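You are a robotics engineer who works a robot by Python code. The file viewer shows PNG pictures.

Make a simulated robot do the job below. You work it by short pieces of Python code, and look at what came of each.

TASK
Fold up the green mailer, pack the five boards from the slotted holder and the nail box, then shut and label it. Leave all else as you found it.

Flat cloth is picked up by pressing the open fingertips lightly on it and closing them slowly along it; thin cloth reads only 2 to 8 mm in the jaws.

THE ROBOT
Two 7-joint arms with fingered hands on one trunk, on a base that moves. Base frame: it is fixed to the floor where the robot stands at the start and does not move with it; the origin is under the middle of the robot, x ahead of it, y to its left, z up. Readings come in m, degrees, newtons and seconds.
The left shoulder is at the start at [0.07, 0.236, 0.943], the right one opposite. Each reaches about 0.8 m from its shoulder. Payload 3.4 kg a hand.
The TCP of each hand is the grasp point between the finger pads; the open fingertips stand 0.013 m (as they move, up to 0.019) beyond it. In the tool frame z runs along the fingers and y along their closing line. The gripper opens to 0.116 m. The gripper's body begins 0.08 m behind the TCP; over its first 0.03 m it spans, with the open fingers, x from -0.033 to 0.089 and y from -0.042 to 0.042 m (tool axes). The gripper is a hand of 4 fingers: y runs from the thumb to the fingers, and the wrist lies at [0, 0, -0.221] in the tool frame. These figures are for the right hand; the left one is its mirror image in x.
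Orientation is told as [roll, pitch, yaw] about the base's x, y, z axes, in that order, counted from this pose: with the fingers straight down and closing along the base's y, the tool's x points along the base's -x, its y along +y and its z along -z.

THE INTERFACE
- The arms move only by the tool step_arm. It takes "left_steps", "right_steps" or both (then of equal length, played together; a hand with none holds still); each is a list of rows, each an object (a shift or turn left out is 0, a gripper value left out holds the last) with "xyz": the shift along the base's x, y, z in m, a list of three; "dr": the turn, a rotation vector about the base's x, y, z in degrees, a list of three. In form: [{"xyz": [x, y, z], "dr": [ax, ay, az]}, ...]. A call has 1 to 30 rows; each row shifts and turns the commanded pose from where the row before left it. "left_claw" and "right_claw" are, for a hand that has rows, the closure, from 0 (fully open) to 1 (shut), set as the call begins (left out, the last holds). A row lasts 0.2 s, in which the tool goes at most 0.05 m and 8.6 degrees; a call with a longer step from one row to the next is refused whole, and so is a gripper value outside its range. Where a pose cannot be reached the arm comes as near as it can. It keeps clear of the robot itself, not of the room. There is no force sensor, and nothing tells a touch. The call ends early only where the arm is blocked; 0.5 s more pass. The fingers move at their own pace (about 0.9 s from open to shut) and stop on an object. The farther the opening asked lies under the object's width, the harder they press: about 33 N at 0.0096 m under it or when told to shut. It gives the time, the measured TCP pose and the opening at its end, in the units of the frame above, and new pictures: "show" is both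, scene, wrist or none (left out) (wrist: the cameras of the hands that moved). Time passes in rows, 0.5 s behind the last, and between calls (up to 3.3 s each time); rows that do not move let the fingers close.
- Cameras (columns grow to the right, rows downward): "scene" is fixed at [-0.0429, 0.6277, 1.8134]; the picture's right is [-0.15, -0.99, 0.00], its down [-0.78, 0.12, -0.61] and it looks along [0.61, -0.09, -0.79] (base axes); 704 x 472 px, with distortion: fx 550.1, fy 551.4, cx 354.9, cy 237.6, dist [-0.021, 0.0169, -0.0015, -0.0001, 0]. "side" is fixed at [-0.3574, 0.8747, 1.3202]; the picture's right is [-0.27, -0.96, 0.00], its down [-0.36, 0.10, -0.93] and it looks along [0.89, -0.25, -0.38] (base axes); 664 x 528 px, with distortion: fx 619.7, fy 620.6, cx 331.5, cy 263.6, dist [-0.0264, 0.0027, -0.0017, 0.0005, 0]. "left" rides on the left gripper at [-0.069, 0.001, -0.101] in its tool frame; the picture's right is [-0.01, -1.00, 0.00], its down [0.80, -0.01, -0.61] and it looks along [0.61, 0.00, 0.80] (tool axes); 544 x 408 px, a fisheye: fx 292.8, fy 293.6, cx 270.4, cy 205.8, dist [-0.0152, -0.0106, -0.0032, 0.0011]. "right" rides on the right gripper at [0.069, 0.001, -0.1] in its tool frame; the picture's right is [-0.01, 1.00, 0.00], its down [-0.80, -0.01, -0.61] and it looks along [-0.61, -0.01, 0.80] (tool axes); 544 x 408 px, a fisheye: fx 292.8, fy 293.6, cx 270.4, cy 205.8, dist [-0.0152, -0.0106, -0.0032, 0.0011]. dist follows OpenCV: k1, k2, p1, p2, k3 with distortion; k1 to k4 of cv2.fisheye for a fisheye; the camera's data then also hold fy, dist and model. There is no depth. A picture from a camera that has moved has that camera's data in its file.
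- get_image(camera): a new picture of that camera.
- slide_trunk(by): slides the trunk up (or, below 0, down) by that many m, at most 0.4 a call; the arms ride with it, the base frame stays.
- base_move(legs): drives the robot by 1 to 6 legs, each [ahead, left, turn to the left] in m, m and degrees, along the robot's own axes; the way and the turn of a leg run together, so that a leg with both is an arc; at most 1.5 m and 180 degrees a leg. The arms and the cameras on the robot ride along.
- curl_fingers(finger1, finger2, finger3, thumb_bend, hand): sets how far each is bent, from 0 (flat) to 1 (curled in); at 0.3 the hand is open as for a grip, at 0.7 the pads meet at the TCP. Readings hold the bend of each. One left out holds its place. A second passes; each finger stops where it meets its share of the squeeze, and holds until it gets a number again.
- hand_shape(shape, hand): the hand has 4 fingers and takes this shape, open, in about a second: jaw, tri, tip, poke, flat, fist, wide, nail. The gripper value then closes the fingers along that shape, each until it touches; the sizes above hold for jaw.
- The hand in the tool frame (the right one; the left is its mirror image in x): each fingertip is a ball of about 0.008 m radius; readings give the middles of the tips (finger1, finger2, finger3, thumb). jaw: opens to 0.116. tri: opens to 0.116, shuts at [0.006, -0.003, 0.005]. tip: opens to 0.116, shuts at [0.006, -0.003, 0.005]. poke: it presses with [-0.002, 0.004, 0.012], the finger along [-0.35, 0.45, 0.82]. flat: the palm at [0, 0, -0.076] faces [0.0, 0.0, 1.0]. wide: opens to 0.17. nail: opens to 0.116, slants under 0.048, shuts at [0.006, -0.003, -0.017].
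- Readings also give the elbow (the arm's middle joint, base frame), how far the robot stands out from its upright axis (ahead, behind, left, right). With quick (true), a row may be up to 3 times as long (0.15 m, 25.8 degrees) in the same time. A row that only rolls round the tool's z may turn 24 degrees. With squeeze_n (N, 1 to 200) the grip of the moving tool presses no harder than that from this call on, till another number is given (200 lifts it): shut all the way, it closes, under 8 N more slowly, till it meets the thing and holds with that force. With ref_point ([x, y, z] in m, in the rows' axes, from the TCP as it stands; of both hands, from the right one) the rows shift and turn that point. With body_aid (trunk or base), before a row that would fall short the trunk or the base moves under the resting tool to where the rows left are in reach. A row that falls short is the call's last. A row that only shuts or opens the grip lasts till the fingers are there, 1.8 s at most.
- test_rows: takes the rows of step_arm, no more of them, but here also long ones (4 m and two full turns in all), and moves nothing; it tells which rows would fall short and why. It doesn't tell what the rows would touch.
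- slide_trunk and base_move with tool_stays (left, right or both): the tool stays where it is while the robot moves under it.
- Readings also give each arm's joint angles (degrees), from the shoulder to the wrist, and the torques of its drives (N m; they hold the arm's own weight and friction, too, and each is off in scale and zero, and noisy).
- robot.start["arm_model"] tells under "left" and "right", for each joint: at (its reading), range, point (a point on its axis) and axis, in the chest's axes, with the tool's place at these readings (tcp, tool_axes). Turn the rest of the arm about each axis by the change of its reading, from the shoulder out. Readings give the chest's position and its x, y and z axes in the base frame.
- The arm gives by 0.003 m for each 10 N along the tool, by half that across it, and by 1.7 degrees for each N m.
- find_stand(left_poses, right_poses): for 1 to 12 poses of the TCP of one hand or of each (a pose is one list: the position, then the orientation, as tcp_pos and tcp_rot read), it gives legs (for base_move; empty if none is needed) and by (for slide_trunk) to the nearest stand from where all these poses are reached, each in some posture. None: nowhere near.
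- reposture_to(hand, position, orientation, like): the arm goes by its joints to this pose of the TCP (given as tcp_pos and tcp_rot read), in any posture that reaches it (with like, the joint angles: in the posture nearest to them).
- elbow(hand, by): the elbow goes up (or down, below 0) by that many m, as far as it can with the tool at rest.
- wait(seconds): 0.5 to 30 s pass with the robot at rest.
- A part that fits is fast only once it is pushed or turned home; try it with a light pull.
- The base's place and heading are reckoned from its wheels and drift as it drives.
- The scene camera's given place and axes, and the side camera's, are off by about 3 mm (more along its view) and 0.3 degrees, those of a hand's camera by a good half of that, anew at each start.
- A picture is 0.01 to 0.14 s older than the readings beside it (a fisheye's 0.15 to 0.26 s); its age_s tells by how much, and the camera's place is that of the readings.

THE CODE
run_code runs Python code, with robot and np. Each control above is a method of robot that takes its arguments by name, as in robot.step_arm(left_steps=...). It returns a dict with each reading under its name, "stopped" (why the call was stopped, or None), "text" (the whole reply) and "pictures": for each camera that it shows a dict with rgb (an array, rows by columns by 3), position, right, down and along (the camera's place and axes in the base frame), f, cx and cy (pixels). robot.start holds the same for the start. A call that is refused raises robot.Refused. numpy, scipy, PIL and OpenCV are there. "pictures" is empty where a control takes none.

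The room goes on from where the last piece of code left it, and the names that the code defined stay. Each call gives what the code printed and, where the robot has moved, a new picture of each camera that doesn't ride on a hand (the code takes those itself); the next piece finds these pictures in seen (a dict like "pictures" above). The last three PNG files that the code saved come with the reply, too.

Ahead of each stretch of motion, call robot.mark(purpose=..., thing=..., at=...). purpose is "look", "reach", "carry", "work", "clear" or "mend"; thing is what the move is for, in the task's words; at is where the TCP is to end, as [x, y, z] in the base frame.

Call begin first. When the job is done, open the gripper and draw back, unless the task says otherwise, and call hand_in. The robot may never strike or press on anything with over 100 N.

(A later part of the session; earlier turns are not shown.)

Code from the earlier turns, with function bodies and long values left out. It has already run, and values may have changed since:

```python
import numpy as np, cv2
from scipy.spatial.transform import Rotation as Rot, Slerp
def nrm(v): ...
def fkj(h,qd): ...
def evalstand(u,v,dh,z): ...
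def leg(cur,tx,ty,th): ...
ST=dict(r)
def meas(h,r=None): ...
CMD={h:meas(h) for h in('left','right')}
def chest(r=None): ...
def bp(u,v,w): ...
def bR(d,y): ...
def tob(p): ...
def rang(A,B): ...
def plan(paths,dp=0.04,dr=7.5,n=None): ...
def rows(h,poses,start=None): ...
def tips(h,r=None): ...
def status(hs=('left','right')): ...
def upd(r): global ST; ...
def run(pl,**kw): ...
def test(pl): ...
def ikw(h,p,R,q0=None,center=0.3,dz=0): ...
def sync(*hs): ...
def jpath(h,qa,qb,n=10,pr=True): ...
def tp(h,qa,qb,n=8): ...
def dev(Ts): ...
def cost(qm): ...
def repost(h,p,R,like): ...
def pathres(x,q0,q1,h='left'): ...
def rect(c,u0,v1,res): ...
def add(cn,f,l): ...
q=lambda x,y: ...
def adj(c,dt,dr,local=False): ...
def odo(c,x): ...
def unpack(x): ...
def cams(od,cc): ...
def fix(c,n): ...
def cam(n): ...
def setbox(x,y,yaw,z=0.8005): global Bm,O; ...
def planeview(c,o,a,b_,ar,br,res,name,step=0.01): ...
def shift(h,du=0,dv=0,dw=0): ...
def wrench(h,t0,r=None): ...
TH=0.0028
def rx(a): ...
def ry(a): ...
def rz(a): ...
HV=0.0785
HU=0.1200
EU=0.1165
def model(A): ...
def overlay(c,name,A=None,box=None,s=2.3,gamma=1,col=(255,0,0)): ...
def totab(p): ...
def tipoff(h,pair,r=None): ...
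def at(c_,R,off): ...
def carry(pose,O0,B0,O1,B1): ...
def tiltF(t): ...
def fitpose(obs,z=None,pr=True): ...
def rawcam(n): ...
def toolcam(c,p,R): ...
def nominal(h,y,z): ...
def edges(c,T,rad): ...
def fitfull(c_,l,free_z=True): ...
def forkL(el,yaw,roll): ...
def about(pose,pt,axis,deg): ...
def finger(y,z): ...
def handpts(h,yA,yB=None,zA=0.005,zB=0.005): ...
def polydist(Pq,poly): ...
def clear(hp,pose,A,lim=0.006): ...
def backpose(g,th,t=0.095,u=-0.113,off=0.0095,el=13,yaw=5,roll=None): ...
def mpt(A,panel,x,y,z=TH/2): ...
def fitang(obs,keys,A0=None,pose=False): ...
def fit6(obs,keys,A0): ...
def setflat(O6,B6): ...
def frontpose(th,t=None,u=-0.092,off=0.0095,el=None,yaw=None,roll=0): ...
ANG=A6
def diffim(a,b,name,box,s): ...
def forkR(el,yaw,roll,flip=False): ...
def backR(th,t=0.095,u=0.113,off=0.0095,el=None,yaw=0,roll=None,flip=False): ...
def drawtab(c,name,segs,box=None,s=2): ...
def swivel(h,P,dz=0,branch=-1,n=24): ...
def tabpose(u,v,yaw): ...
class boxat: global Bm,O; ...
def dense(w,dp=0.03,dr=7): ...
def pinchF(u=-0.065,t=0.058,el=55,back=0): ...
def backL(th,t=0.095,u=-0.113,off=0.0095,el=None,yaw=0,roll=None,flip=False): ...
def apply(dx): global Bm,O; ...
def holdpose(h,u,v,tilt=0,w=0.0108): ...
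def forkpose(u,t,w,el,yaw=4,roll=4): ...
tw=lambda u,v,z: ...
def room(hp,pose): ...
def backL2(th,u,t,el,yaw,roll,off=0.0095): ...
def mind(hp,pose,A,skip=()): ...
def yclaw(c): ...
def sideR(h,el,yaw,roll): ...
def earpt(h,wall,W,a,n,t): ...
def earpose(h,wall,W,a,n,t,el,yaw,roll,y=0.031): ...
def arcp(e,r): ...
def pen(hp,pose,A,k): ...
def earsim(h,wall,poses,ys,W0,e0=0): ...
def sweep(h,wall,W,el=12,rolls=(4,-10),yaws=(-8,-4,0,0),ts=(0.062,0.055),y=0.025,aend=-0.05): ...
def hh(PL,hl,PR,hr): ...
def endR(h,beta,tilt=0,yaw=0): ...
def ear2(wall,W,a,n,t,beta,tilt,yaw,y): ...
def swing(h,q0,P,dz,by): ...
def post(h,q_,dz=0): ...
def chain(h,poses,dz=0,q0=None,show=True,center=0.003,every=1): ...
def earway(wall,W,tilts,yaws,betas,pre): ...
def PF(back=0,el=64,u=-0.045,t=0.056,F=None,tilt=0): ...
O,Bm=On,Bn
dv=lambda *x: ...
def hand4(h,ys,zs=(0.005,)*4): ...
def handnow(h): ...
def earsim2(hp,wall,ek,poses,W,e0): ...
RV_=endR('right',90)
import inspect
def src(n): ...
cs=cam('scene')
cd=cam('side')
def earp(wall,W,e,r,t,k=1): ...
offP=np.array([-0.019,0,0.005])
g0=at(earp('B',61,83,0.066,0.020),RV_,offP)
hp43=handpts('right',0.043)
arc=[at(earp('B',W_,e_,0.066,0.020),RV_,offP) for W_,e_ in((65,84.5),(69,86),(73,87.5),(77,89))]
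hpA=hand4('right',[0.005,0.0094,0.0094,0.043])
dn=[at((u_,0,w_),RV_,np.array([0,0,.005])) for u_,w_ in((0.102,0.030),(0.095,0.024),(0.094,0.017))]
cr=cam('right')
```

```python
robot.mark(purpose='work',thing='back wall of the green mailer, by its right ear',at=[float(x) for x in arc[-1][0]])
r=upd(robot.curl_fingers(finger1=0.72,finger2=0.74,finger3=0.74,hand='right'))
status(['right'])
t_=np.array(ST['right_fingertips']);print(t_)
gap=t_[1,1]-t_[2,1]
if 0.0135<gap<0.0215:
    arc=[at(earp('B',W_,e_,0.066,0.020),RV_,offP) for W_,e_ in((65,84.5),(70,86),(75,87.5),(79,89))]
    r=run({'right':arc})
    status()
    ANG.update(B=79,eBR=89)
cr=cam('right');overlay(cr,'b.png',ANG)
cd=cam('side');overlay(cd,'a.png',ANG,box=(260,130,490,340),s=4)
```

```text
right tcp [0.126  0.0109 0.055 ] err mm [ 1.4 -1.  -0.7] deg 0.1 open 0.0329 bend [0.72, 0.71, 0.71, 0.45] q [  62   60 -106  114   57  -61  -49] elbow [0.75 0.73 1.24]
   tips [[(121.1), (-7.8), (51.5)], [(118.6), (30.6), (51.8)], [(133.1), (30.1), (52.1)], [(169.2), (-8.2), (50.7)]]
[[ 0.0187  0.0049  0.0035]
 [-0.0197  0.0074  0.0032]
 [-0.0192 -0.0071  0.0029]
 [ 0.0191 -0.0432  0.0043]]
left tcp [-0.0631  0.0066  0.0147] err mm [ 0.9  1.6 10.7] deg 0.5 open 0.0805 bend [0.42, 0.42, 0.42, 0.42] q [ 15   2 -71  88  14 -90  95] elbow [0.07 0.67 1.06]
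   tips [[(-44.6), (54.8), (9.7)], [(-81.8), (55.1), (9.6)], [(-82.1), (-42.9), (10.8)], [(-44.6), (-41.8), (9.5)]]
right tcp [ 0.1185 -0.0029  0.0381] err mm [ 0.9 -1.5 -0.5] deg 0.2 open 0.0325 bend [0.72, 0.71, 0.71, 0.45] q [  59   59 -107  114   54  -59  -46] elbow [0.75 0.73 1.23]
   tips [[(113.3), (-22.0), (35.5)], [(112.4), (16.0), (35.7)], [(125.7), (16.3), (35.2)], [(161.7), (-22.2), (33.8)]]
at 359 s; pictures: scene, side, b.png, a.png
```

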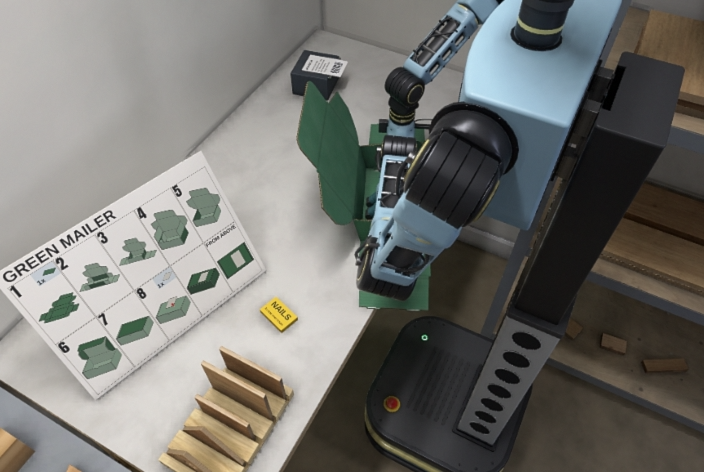

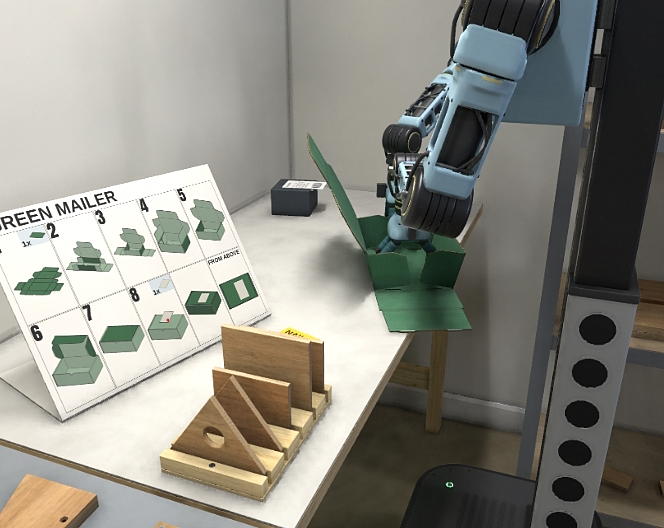

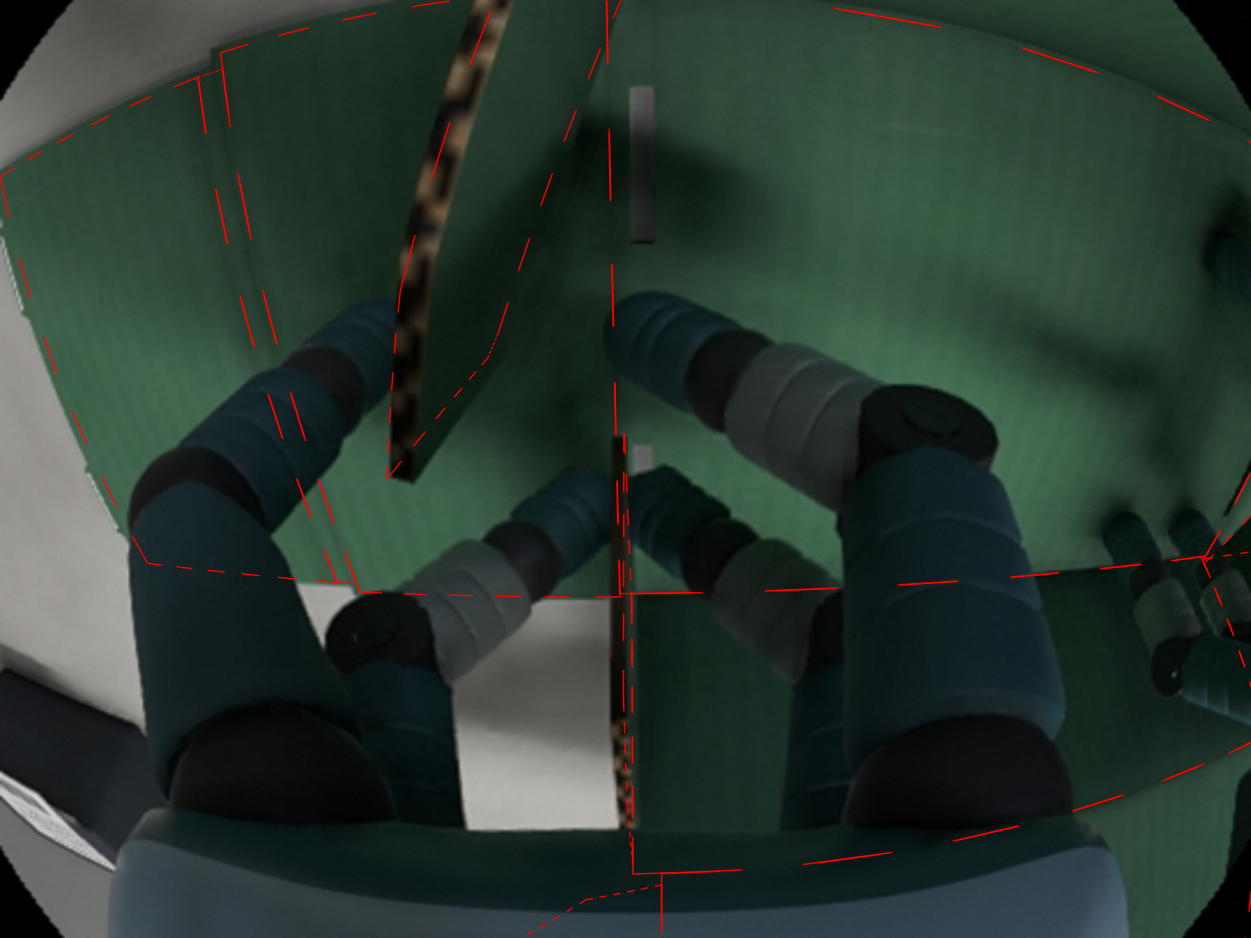

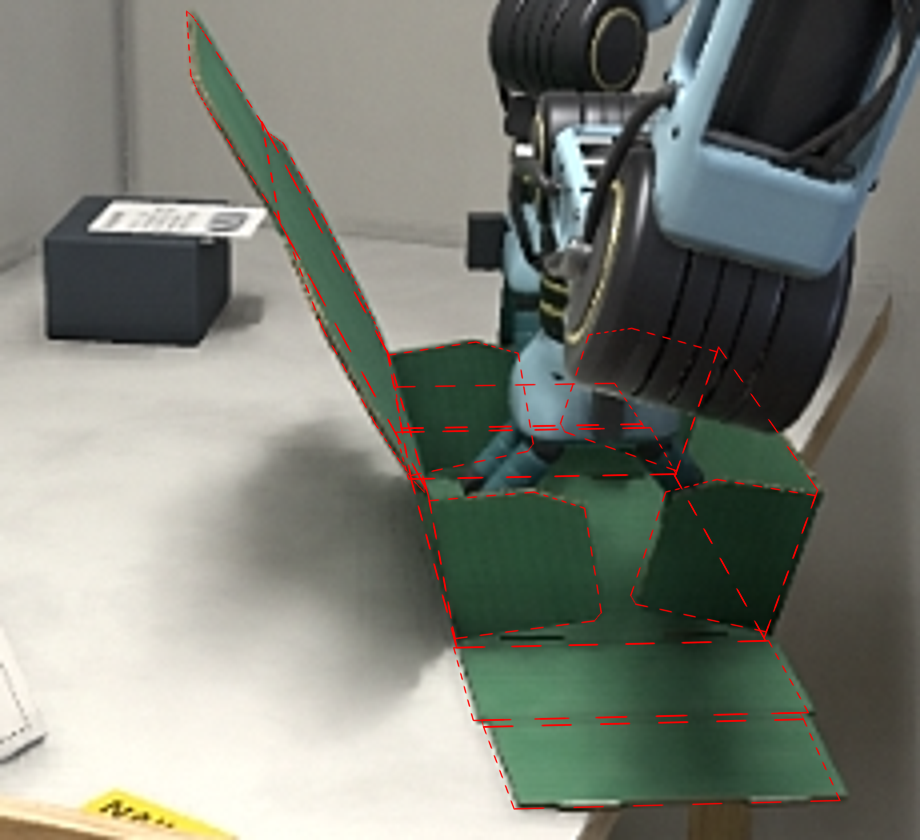

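```python
dn=[at((u_,-0.001,w_),RV_,np.array([0,0,.004])) for u_,w_ in((0.110,0.0325),(0.102,0.029),(0.097,0.025),(0.095,0.021))]
robot.mark(purpose='work',thing='front and back walls of the green mailer, by their right ears',at=[float(x) for x in dn[-1][0]])
r=upd(robot.curl_fingers(thumb_bend=0.76,hand='right'))
t_=np.array(ST['right_fingertips']);print(t_)
gap=t_[0,1]-t_[3,1]
status(['right'])
if 0.0125<gap<0.0215:
    r=run({'right':dn})
    status()
    print(np.array(ST['right_fingertips']))
    ANG.update(B=89,F=86,eBR=109,eFR=109)
cr=cam('right');overlay(cr,'b.png',ANG)
cd=cam('side');overlay(cd,'a.png',ANG,box=(260,100,490,340),s=4)
```

```text
[[ 0.0191  0.0125  0.0048]
 [-0.0188  0.0067  0.0028]
 [-0.0192 -0.0071  0.0029]
 [ 0.018  -0.0021  0.0013]]
right tcp [ 0.1187 -0.0028  0.0379] err mm [ 1.1 -1.3 -0.7] deg 0.2 open 0.0001 bend [0.66, 0.71, 0.71, 0.73] q [  59   59 -107  113   54  -59  -47] elbow [0.75 0.73 1.23]
   tips [[(106.2), (-21.9), (33.1)], [(112.0), (16.0), (35.1)], [(125.8), (16.4), (35.0)], [(120.8), (-20.8), (36.6)]]
left tcp [-0.0631  0.0064  0.0148] err mm [ 0.9  1.4 10.8] deg 0.4 open 0.0818 bend [0.42, 0.42, 0.42, 0.42] q [ 15   2 -70  88  15 -91  94] elbow [0.07 0.67 1.06]
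   tips [[(-44.5), (55.9), (10.2)], [(-81.9), (54.8), (9.6)], [(-81.5), (-42.0), (9.6)], [(-43.9), (-41.7), (9.8)]]
right tcp [ 0.0945 -0.0024  0.0269] err mm [-0.5 -1.4  1.9] deg 0.1 open 0.0006 bend [0.68, 0.71, 0.71, 0.79] q [  58   55 -109  112   51  -59  -42] elbow [0.73 0.74 1.22]
   tips [[(84.3), (-21.8), (22.7)], [(87.9), (16.4), (24.1)], [(101.6), (16.6), (24.6)], [(99.7), (-20.1), (26.3)]]
[[ 0.0194  0.0102  0.0042]
 [-0.0188  0.0067  0.0028]
 [-0.019  -0.007   0.0023]
 [ 0.0177 -0.0052  0.0006]]
at 362 s; pictures: scene, side, b.png, a.png
```

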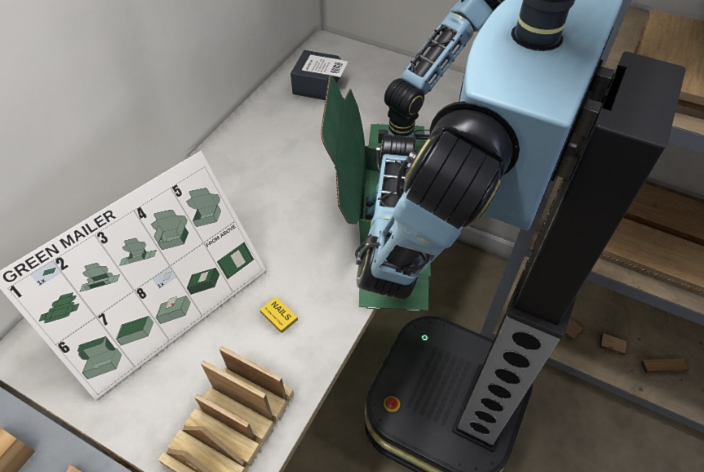

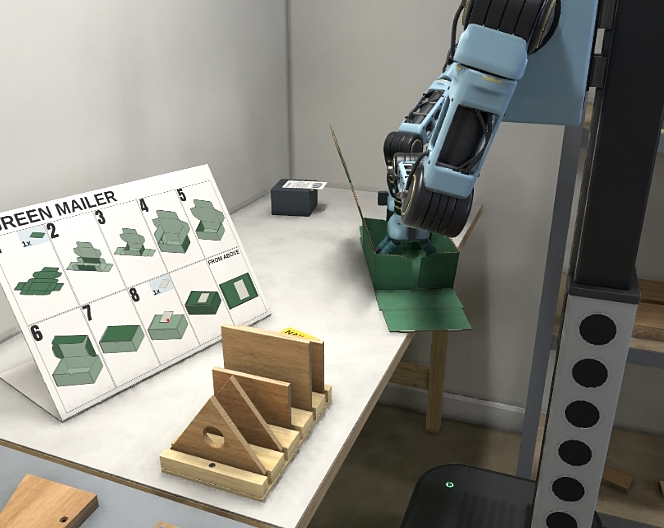

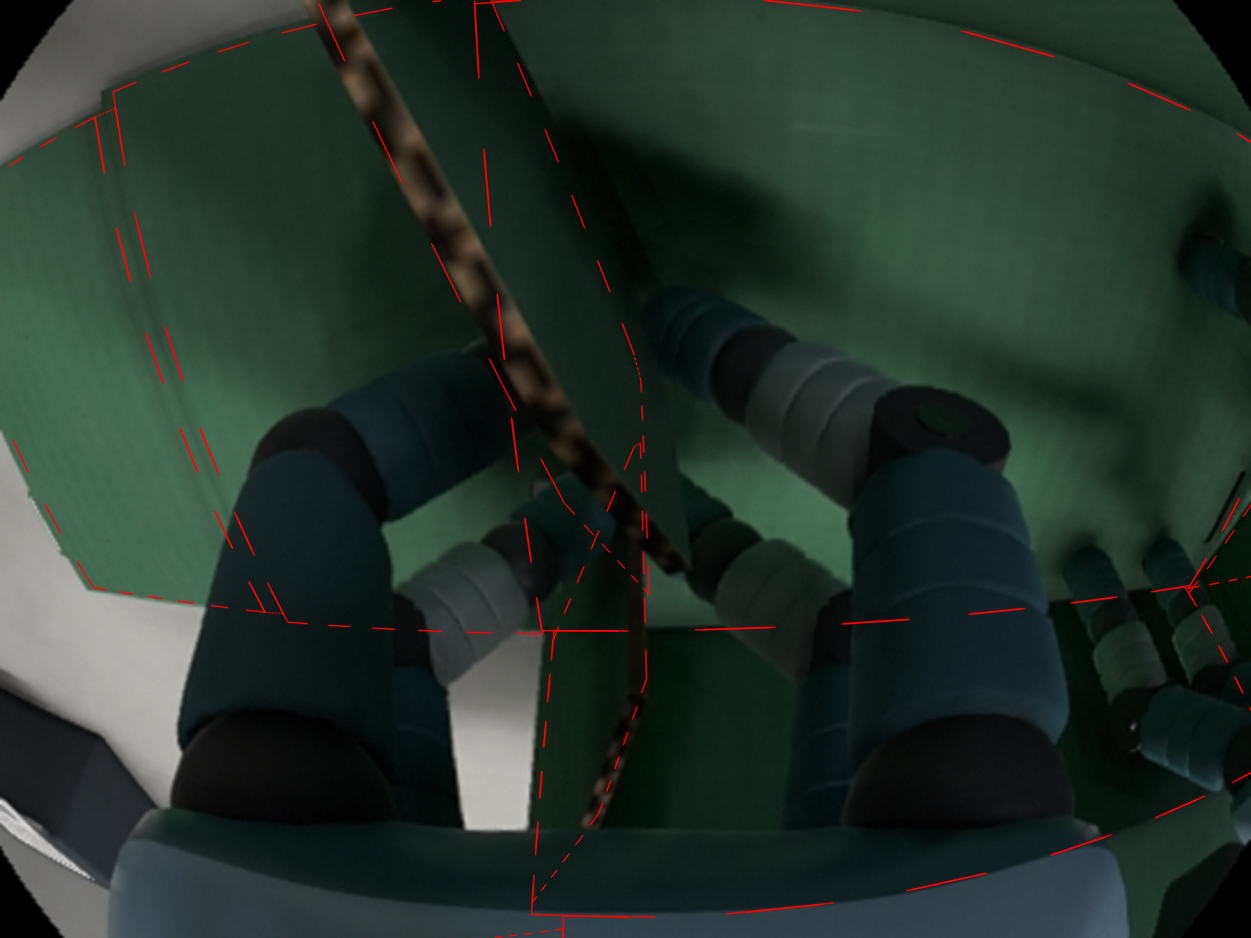

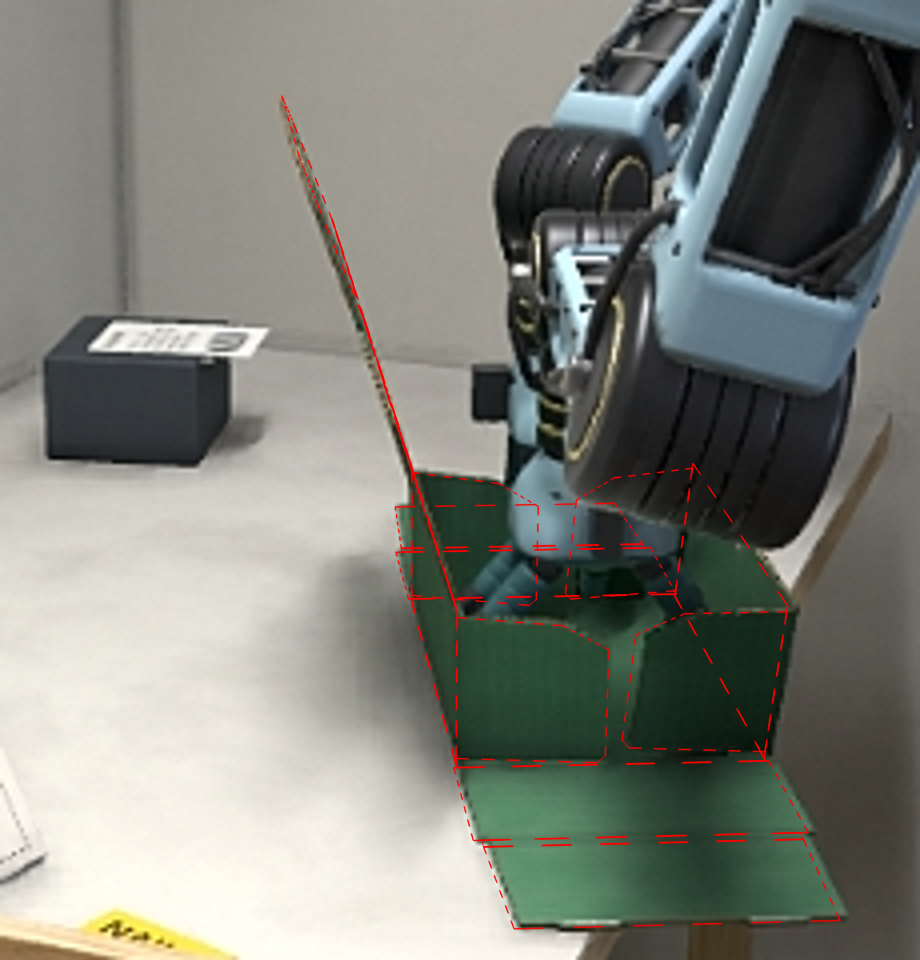

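```python
ANG.update(B=89,F=85,eBR=109,eFR=112)
YR=0.040
def tipB(h,x,w,beta,v,y=YR):
    k=-1 if h=='left' else 1
    return at((k*(HU-x),v,w),endR(h,beta),np.array([0,y,0.005]))
def tipA(h,x,w,beta,v,y=YR):
    k=-1 if h=='left' else 1
    return at((k*(HU-x),v,w),endR(h,beta),np.array([0,-y,0.005]))
hpL4=handpts('left',YR)
print(np.array(ST['left_joint angles']),[ (j['range']) for j in robot.start['arm_model']['left']['joints']] if 'joints' in robot.start['arm_model']['left'] else robot.start['arm_model']['left'].keys())
mL=meas('left')
V0=-0.032
upL=(mL[0]+dv(0,-0.004,0.095),mL[1])
preL=tipB('left',-0.200,-0.028,13,V0)
sl=Slerp([0,1],Rot.from_matrix([mL[1],preL[1]]))
wL=[mL,upL,(bp(-0.12,-0.005,0.135),sl(0.2).as_matrix()),(bp(-0.22,-0.02,0.115),sl(0.5).as_matrix()),(bp(-0.31,-0.03,0.05),sl(0.8).as_matrix()),(bp(-0.335,V0,-0.01),sl(0.97).as_matrix()),preL]
PW=dense(wL,0.04,7.5)
for P_ in PW: print(tob(P_[0]).round(3),clear(hpL4,P_,ANG,0.012),'|',hh(P_,hpL4,meas('right'),handnow('right')),room(hpL4,P_))
qq=chain('left',PW,every=2)
```

```text
[ 14.9   2.1 -70.5  87.8  14.9 -90.7  94.3] dict_keys(['at', 'range', 'point', 'axis', 'slides', 'tcp', 'tool_axes'])
[-0.063  0.005  0.054] B/f1dist 12, lid/f1dist 12 | cam-body 35 sheet/f2dist 260
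[-0.063  0.003  0.092]  | cam-wrist 29 sheet/f2dist 270
[-0.073  0.001  0.114]  | cam-wrist 31 sheet/f2dist 275
[-0.091 -0.001  0.122]  | cam-wrist 56 sheet/f2dist 275
[-0.11  -0.004  0.13 ]  | cam-wrist 85 sheet/f2tip 275
[-0.129 -0.006  0.133]  | cam-wrist 118 sheet/f2tip 275
[-0.151 -0.01   0.129]  | cam-wrist 153 sheet/f2tip 274
[-0.172 -0.013  0.125]  | f1tip-body 185 sheet/f2tip 274
[-0.193 -0.016  0.12 ]  | f1tip-body 206 sheet/f2tip 276
[-0.215 -0.019  0.116]  | f1tip-body 227 sheet/f2tip 279
[-0.235 -0.022  0.104]  | f1tip-body 247 sheet/f2tip 279
[-0.254 -0.024  0.091]  | f1tip-f1dist 266 sheet/f2tip 280
[-0.273 -0.026  0.077]  | f1tip-f1dist 285 sheet/f2tip 283
[-0.292 -0.028  0.063]  | f1tip-f1dist 304 sheet/f2tip 288
[-0.311 -0.03   0.048]  | f1tip-f1dist 324 sheet/f2tip 293
[-0.32  -0.031  0.025]  | f1tip-f1dist 336 sheet/f2tip 296
[-0.33  -0.032  0.003]  | f1tip-f1dist 350 sheet/f2tip 300
[-0.335 -0.032 -0.027]  | f1tip-f1dist 361 sheet/f2tip 302
[-0.334 -0.032 -0.066]  | f2tip-f1dist 367 sheet/f2tip 304
   [-0.063  0.003  0.092] [  17    2  -69  101   17 -105   97] 0.0 elbow [0.07 0.68 1.06] wrist [0.36 0.78 1.11] 
   [-0.091 -0.001  0.122] [  17   11  -74  117   14 -105   95] 0.0 elbow [0.03 0.67 1.06] wrist [0.32 0.73 1.14] 
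   [-0.129 -0.006  0.133] [ 16  25 -83 132   4 -98  93] 0.0 elbow [-0.03  0.66  1.07] wrist [0.26 0.68 1.14] 
   [-0.172 -0.013  0.125] [ 15  42 -94 140 -13 -82  92] 0.0 elbow [-0.1   0.64  1.11] wrist [0.2  0.63 1.12] 
   [-0.215 -0.019  0.116] [  13   58 -104  141  -35  -63   95] 0.0 elbow [-0.16  0.62  1.16] wrist [0.14 0.59 1.09] 
   [-0.254 -0.024  0.091] [  10   67 -108  131  -65  -47  111] 0.0 elbow [-0.18  0.6   1.19] wrist [0.07 0.56 1.03] 
   [-0.292 -0.028  0.063] [   9   69 -110  116 -100  -44  135] 0.0 elbow [-0.19  0.6   1.2 ] wrist [0.01 0.54 0.97] 
   [-0.32  -0.031  0.025] [  11   62 -113   95 -123  -54  152] 0.0 elbow [-0.17  0.6   1.17] wrist [-0.04  0.53  0.91] 
   [-0.335 -0.032 -0.027] [  10   48 -115   67 -133  -68  160] 0.0 elbow [-0.13  0.61  1.12] wrist [-0.07  0.54  0.83] 
   [-0.334 -0.032 -0.066] [   6   35 -115   45 -133  -76  166] 0.0 elbow [-0.08  0.6   1.08] wrist [-0.07  0.55  0.78]
at 362 s; pictures: none, as the robot has not moved
```

```python
print(robot.start['arm_model']['left']['range'])
def rollpath(h,V0,V1):
    Bp=[(-0.140,-0.028,13,V0),(-0.137,0.005,13,V0),(-0.126,0.040,14,V0),(-0.106,0.074,15,V0),(-0.079,0.101,17,V0*.7+V1*.3),(-0.046,0.120,19,V0*.35+V1*.65),(-0.012,0.128,21,V1)]
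    ps=[tipB(h,*b) for b in Bp]
    ps+=[tipA(h,-0.009,0.053,b,V1) for b in (24,31,38)]
    p2=[tipA(h,-0.009,0.053,b,V1) for b in (45,52.5,60,67.5,75,82.5,90)]
    return ps,p2
psA,psB=rollpath('left',V0,-0.008)
for P_ in psA+psB:
    t_=[tob(P_[0]+P_[1]@np.array([0.019,s*YR,0.005])) for s in(1,-1)]
    print('B',(t_[0]+[HU,0,0]).round(3),'A',(t_[1]+[HU,0,0]).round(3),clear(hpL4,P_,dict(ANG,oL=175),0.02),'|',hh(P_,hpL4,meas('right'),handnow('right')))
q2=chain('left',psA+psB,q0=qq,every=1)
sv=dict(CMD);test({'left':PW})
```

```text
[[-66.0, 170.0], [-23.0, 147.0], [-147.0, 147.0], [2.0, 144.0], [-164.0, 164.0], [-115.0, 115.0], [-172.0, 172.0]]
B [-0.14  -0.013 -0.028] A [-0.158 -0.013 -0.106]  | f2tip-f1dist 309
B [-0.137 -0.013  0.005] A [-0.155 -0.013 -0.073]  | f2tip-f1dist 299
B [-0.126 -0.013  0.04 ] A [-0.145 -0.013 -0.038]  | f2tip-f1dist 284
B [-0.106 -0.013  0.074] A [-0.127 -0.013 -0.003]  | f2tip-f1dist 264
B [-0.079 -0.006  0.101] A [-0.102 -0.006  0.024]  | f2tip-f1dist 240
B [-0.046  0.003  0.12 ] A [-0.072  0.003  0.044]  | f2tip-body 211
B [-0.012  0.011  0.128] A [-0.041  0.011  0.053]  | f1tip-body 176
B [0.024 0.011 0.126] A [-0.009  0.011  0.053] eFL/thtip 1, eBL/f3tip -8 | f1tip-body 141
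B [0.032 0.011 0.122] A [-0.009  0.011  0.053] eFL/thtip 1, eBL/f3tip -8 | f1tip-body 132
B [0.04  0.011 0.116] A [-0.009  0.011  0.053] eFL/thtip 1, eBL/f3tip -8 | f1tip-body 124
B [0.048 0.011 0.11 ] A [-0.009  0.011  0.053] eFL/thtip 1, eBL/f3tip -8 | f1tip-body 117
B [0.054 0.011 0.102] A [-0.009  0.011  0.053] eFL/thtip 1, eBL/f3tip -8 | f1tip-f1dist 110
B [0.06  0.011 0.093] A [-0.009  0.011  0.053] eFL/thtip 1, eBL/f3tip -8 | f1tip-f1dist 102
B [0.065 0.011 0.084] A [-0.009  0.011  0.053] eFL/thtip 1, eBL/f3tip -8 | f1tip-f1dist 95
B [0.068 0.011 0.074] A [-0.009  0.011  0.053] eFL/thtip 1, eBL/f3tip -8 | f1tip-f1dist 90
B [0.07  0.011 0.063] A [-0.009  0.011  0.053] eFL/thtip 1, eBL/f3tip -8 | f1dist-body 84
B [0.071 0.011 0.053] A [-0.009  0.011  0.053] eFL/thtip 1, eBL/f3tip -8 | wrist-wrist 76
   [-0.274 -0.032 -0.066] [   9   33 -114   52 -132  -68  164] 0.0 elbow [-0.07  0.61  1.08] wrist [-0.02  0.57  0.78] 
   [-0.271 -0.032 -0.033] [  12   42 -115   68 -131  -62  158] 0.0 elbow [-0.11  0.62  1.1 ] wrist [-0.02  0.57  0.82] 
   [-0.261 -0.032  0.002] [  15   49 -114   83 -130  -55  153] 0.0 elbow [-0.13  0.63  1.13] wrist [-0.01  0.58  0.86] 
   [-0.241 -0.032  0.037] [  17   55 -113   96 -127  -47  148] 0.0 elbow [-0.15  0.63  1.15] wrist [0.01 0.59 0.89] 
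   [-0.215 -0.025  0.064] [  19   58 -110  106 -122  -39  142] 0.0 elbow [-0.16  0.63  1.16] wrist [0.04 0.6  0.93] 
   [-0.184 -0.016  0.084] [  18   58 -105  113 -113  -30  133] 0.0 elbow [-0.16  0.63  1.16] wrist [0.06 0.63 0.96] 
   [-0.151 -0.008  0.092] [  16   56  -98  116 -100  -22  121] 0.0 elbow [-0.15  0.63  1.15] wrist [0.09 0.65 0.97] 
   [-0.117 -0.008  0.092] [ 13  51 -91 116 -74 -17  95] 0.0 elbow [-0.14  0.63  1.13] wrist [0.13 0.66 0.98] 
   [-0.113 -0.008  0.09 ] [  24   49 -100  120  -43  -24   71] 0.0 elbow [-0.13  0.66  1.14] wrist [0.14 0.67 1.  ] 
   [-0.108 -0.008  0.088] [  33   46 -108  123  -25  -33   61] 0.0 elbow [-0.12  0.7   1.14] wrist [0.16 0.68 1.02] 
   [-0.104 -0.008  0.085] [  40   41 -111  124  -11  -41   55] 0.0 elbow [-0.1   0.72  1.15] wrist [0.18 0.69 1.04] 
   [-0.1   -0.008  0.081] [  45   36 -112  124    2  -49   50] 0.0 elbow [-0.08  0.75  1.15] wrist [0.2  0.7  1.06] 
   [-0.097 -0.008  0.077] [  49   30 -112  122   14  -57   47] 0.0 elbow [-0.06  0.77  1.15] wrist [0.23 0.71 1.07] 
   [-0.094 -0.008  0.073] [  51   25 -110  119   24  -63   45] 0.0 elbow [-0.03  0.78  1.15] wrist [0.26 0.72 1.08] 
   [-0.092 -0.008  0.068] [  52   19 -109  115   34  -69   43] 0.0 elbow [-0.01  0.79  1.15] wrist [0.28 0.73 1.08] 
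   [-0.09  -0.008  0.063] [  53   14 -108  109   42  -75   40] 0.0 elbow [0.02 0.8  1.15] wrist [0.31 0.74 1.08] 
   [-0.089 -0.008  0.058] [  53    8 -107  102   49  -80   37] 0.0 elbow [0.05 0.8  1.15] wrist [0.34 0.76 1.08] 
left hand would fall short: row 7, 8, 9, 10, 11 (row 7: the arm would meet the robot's body; short by 0.02 m and 7.0 degrees; another posture of the arm reaches the last pose; with body_aid the robot looks for a place from which the rows are in reach)
left fingertips at the last pose, as now bent (base frame): [[0.498, 0.406, 0.782], [0.507, 0.443, 0.782], [0.486, 0.448, 0.688], [0.477, 0.412, 0.688]]
at 362 s; pictures: scene, side
```

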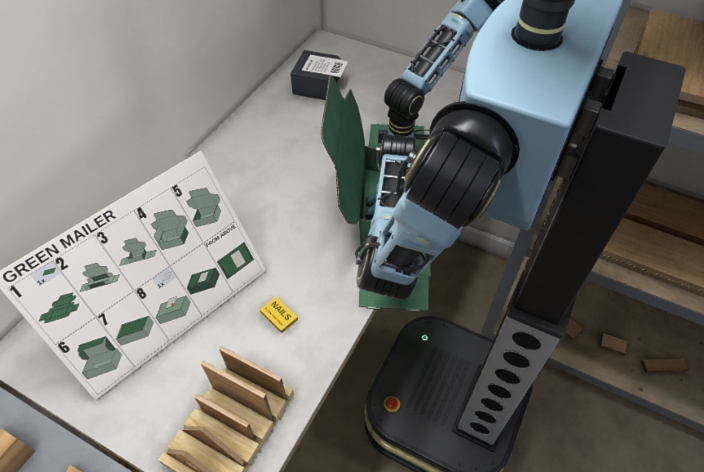

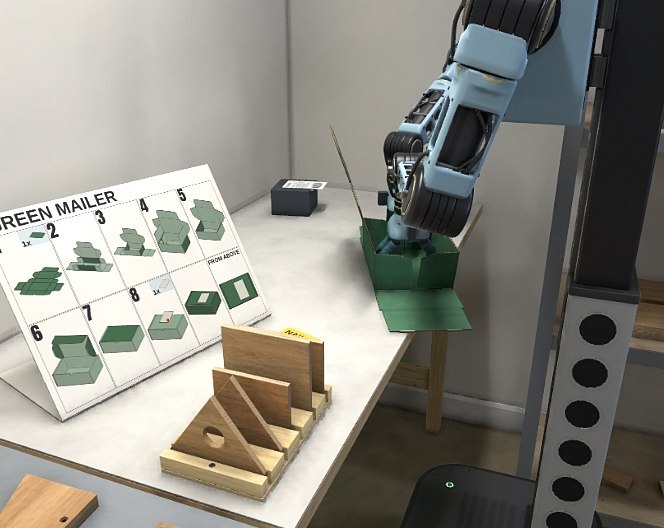

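```python
print(np.degrees(Rot.from_matrix(endR('left',90).T@mL[1]).as_rotvec()))
def RL_(beta,rho): return endR('left',beta)@rz(rho)
wL=[mL,(bp(-0.066,0.003,0.075),RL_(90,-88)),(bp(-0.075,0.002,0.108),RL_(90,-75)),(bp(-0.125,0.002,0.112),RL_(88,-50)),(bp(-0.18,0.0,0.098),RL_(82,-27)),(bp(-0.235,-0.005,0.07),RL_(66,-8)),(bp(-0.30,-0.02,0.04),RL_(42,0)),(bp(-0.338,V0,-0.015),RL_(20,0)),preL]
PW=dense(wL,0.04,8)
for P_ in PW: print(tob(P_[0]).round(3),clear(hpL4,P_,ANG,0.014),'|',hh(P_,hpL4,meas('right'),handnow('right')),room(hpL4,P_))
qq=chain('left',PW,every=2)
test({'left':PW})
```

```text
[  0.0783  -0.0789 -90.4178]
[-0.065  0.004  0.054] B/f2dist 12, lid/f2dist 12 | cam-body 36 sheet/f2dist 260
[-0.068  0.003  0.084]  | cam-wrist 38 sheet/f2dist 267
[-0.074  0.002  0.104]  | cam-wrist 35 sheet/f2dist 272
[-0.087  0.002  0.109] eFL/f3tip 13 | cam-wrist 51 sheet/f2dist 271
[-0.103  0.002  0.11 ]  | cam-wrist 72 sheet/f2dist 269
[-0.118  0.002  0.111]  | cam-wrist 94 sheet/f2tip 267
[-0.135  0.002  0.109]  | cam-wrist 121 sheet/f2tip 264
[-0.154  0.001  0.105]  | f1dist-body 147 sheet/f2tip 262
[-0.172  0.     0.1  ]  | f1dist-body 165 sheet/f2tip 261
[-0.189 -0.001  0.093]  | f1dist-body 184 sheet/f2tip 261
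[-0.207 -0.002  0.084]  | f1tip-f1dist 203 sheet/f2tip 261
[-0.224 -0.004  0.076]  | f1tip-f1dist 221 sheet/f2tip 263
[-0.242 -0.007  0.067]  | f1tip-f1dist 240 sheet/f2tip 266
[-0.262 -0.011  0.057]  | f1tip-f1dist 263 sheet/f2tip 271
[-0.282 -0.016  0.048]  | f1tip-f1dist 286 sheet/f2tip 278
[-0.302 -0.021  0.038]  | f1tip-f1dist 309 sheet/f2tip 286
[-0.315 -0.025  0.018]  | f2tip-f1dist 327 sheet/f2tip 291
[-0.329 -0.029 -0.001]  | f2tip-f1dist 345 sheet/f2tip 298
[-0.337 -0.032 -0.027]  | f2tip-f1dist 360 sheet/f2tip 303
[-0.334 -0.032 -0.066]  | f2tip-f1dist 367 sheet/f2tip 304
   [-0.068  0.003  0.084] [  17    4  -70  101   18 -103   92] 0.0 elbow [0.07 0.68 1.06] wrist [0.35 0.78 1.11] 
   [-0.087  0.002  0.109] [  21    9  -73  110   24 -106   81] 0.0 elbow [0.04 0.69 1.07] wrist [0.33 0.77 1.13] 
   [-0.118  0.002  0.111] [  23   17  -76  118   27 -104   70] 0.0 elbow [0.   0.7  1.08] wrist [0.3  0.75 1.13] 
   [-0.154  0.001  0.105] [ 25  27 -81 126  27 -96  59] 0.0 elbow [-0.04  0.7   1.09] wrist [0.26 0.73 1.13] 
   [-0.189 -0.001  0.093] [ 25  40 -87 133  23 -84  47] 0.0 elbow [-0.1   0.68  1.12] wrist [0.21 0.7  1.11] 
   [-0.224 -0.004  0.076] [ 23  56 -93 137  11 -62  37] 0.0 elbow [-0.15  0.65  1.16] wrist [0.14 0.67 1.08] 
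   [-0.262 -0.011  0.057] [ 14  70 -96 133 -13 -33  42] 0.0 elbow [-0.19  0.61  1.2 ] wrist [0.07 0.63 1.04] 
   [-0.302 -0.021  0.038] [ -17   73  -70  119 -101  -13  115] 0.0 elbow [-0.2   0.56  1.22] wrist [-0.    0.59  0.98] 
   [-0.329 -0.029 -0.001] [  -3   63  -91   91 -143  -42  158] 0.0 elbow [-0.17  0.58  1.17] wrist [-0.06  0.56  0.89] 
   [-0.334 -0.032 -0.066] [  -2   37  -96   45 -149  -73  171] 0.0 elbow [-0.08  0.58  1.09] wrist [-0.07  0.55  0.78] 
every row is in reach
left fingertips at the last pose, as now bent (base frame): [[0.499, 0.406, 0.782], [0.508, 0.443, 0.782], [0.487, 0.448, 0.688], [0.478, 0.412, 0.688]]
at 362 s; pictures: scene, side
```

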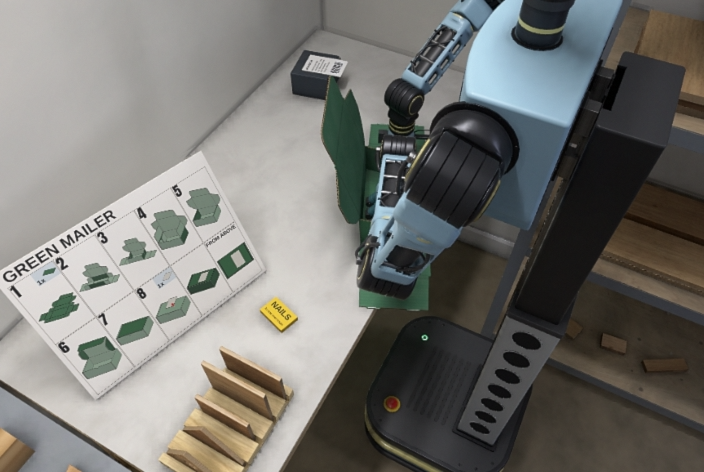

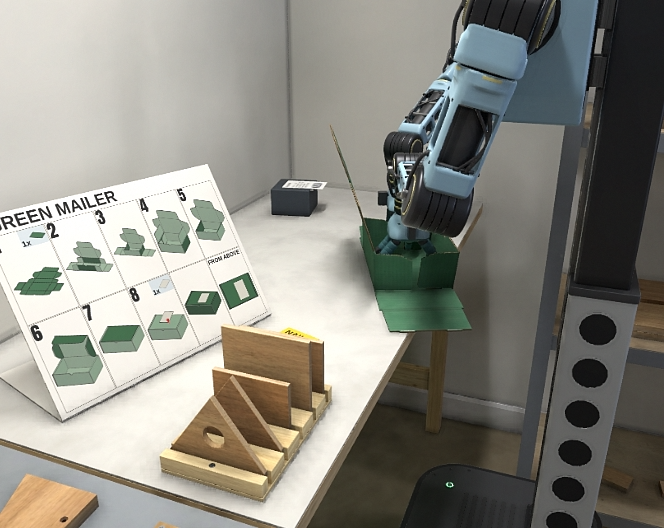

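```python
def RL_(beta,rho,yaw=0,tilt=0): return endR('left',beta,tilt,yaw)@rz(rho)
for tl_ in (0,):
  wL=[mL,(bp(-0.066,0.003,0.075),RL_(90,-88)),(bp(-0.075,0.002,0.110),RL_(90,-75)),(bp(-0.125,0.002,0.113),RL_(88,-50)),(bp(-0.18,-0.004,0.096),RL_(82,-30,5,3)),(bp(-0.235,-0.02,0.062),RL_(66,-15,12,8)),(bp(-0.30,-0.038,0.035),RL_(42,-6,12,6)),(bp(-0.338,-0.036,-0.015),RL_(20,0,5,0)),preL]
  PW=dense(wL,0.04,8)
  for P_ in PW:
    s_=clear(hpL4,P_,ANG,0.014)
    if s_: print(tob(P_[0]).round(3),s_)
  qq=chain('left',PW,every=2)
  test({'left':PW})
```

```text
[-0.065  0.004  0.053] B/f2dist 12, lid/f2dist 12
[-0.271 -0.03   0.047] iL/thtip 8
[-0.29  -0.035  0.039] iL/thtip 10
   [-0.068  0.003  0.084] [  17    4  -70  101   18 -103   92] 0.0 elbow [0.07 0.68 1.06] wrist [0.35 0.78 1.11] 
   [-0.086  0.002  0.111] [  21    8  -73  110   24 -106   82] 0.0 elbow [0.04 0.69 1.07] wrist [0.33 0.77 1.13] 
   [-0.117  0.002  0.113] [  23   16  -76  117   27 -104   71] 0.0 elbow [0.01 0.7  1.08] wrist [0.3  0.75 1.13] 
   [-0.162 -0.002  0.101] [ 24  29 -83 128  23 -96  62] 0.0 elbow [-0.05  0.69  1.09] wrist [0.25 0.71 1.12] 
   [-0.209 -0.012  0.078] [ 20  44 -95 135   3 -80  59] 0.0 elbow [-0.11  0.66  1.12] wrist [0.19 0.65 1.09] 
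   [-0.251 -0.024  0.055] [  14   58 -105  133  -28  -59   66] 0.0 elbow [-0.16  0.62  1.16] wrist [0.12 0.59 1.05] 
   [-0.29  -0.035  0.039] [   7   66 -106  122  -67  -43   92] 0.0 elbow [-0.18  0.59  1.19] wrist [0.05 0.54 1.  ] 
   [-0.318 -0.037  0.011] [   6   64 -108  102 -109  -44  131] 0.0 elbow [-0.18  0.59  1.18] wrist [-0.01  0.53  0.93] 
   [-0.337 -0.035 -0.028] [   8   51 -113   73 -130  -63  155] 0.0 elbow [-0.14  0.6   1.13] wrist [-0.06  0.53  0.84] 
   [-0.334 -0.032 -0.066] [   5   35 -115   45 -134  -76  167] 0.0 elbow [-0.08  0.6   1.08] wrist [-0.07  0.55  0.78] 
every row is in reach
left fingertips at the last pose, as now bent (base frame): [[0.499, 0.406, 0.783], [0.508, 0.443, 0.783], [0.486, 0.448, 0.688], [0.478, 0.412, 0.688]]
at 362 s; pictures: scene, side
```

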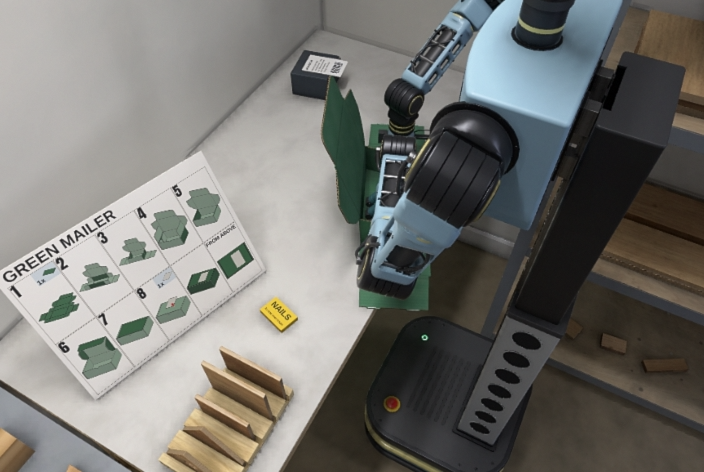

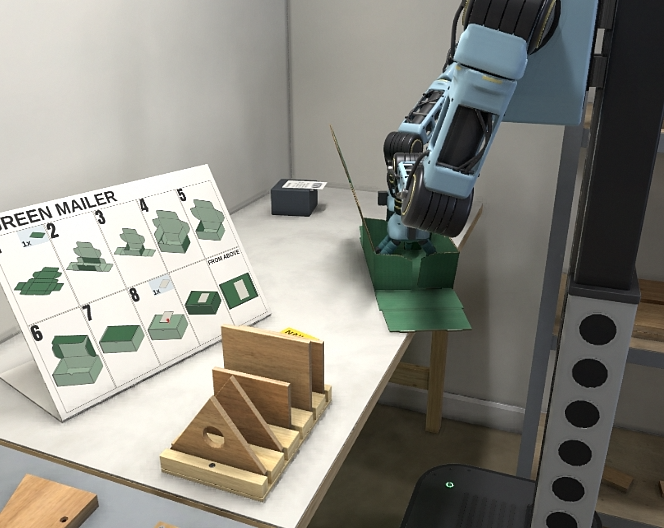

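```python
wL[6]=(bp(-0.30,-0.038,0.042),wL[6][1]);wL[5]=(bp(-0.235,-0.02,0.066),wL[5][1])
PW=dense(wL,0.04,8);N=len(PW)
HR0=CMD['right']
PR=[(HR0[0]+dv(-0.001,0.0005,-0.011)*np.clip((i-3)/6,0,1),HR0[1]) for i in range(N)]
robot.mark(purpose='reach',thing='left side panel of the green mailer',at=[float(x) for x in preL[0]])
r=run({'left':PW,'right':PR},left_claw=0.45)
status();print(np.array(ST['right_fingertips']))
ANG.update(B=92,F=90)
cl=cam('left');overlay(cl,'b.png',ANG)
cd=cam('side');overlay(cd,'a.png',ANG,box=(300,100,530,400),s=4)
cr=cam('right');overlay(cr,'c.png',ANG)
```

```text
left tcp [-0.3349 -0.0313 -0.0642] err mm [-1.1  0.7  1.7] deg 0.2 open 0.0629 bend [0.48, 0.48, 0.48, 0.48] q [   6   36 -114   46 -134  -76  166] elbow [-0.08  0.6   1.08]
   tips [[(-322.6), (-50.0), (-26.2)], [(-320.9), (-12.8), (-26.3)], [(-339.4), (-12.3), (-104.1)], [(-340.1), (-49.6), (-104.0)]]
right tcp [0.0952 0.0011 0.0189] err mm [1.2 1.6 4.9] deg 0.1 open 0.0011 bend [0.68, 0.71, 0.71, 0.8] q [  58   54 -109  111   51  -58  -42] elbow [0.73 0.74 1.22]
   tips [[(84.3), (-18.0), (12.7)], [(87.9), (20.4), (17.1)], [(101.8), (20.4), (16.6)], [(99.5), (-17.5), (17.7)]]
[[ 0.0191  0.0109  0.0062]
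 [-0.0193  0.0074  0.0018]
 [-0.0193 -0.0065  0.0023]
 [ 0.0186 -0.0043  0.0012]]
at 366 s; pictures: scene, side, b.png, a.png, c.png
```

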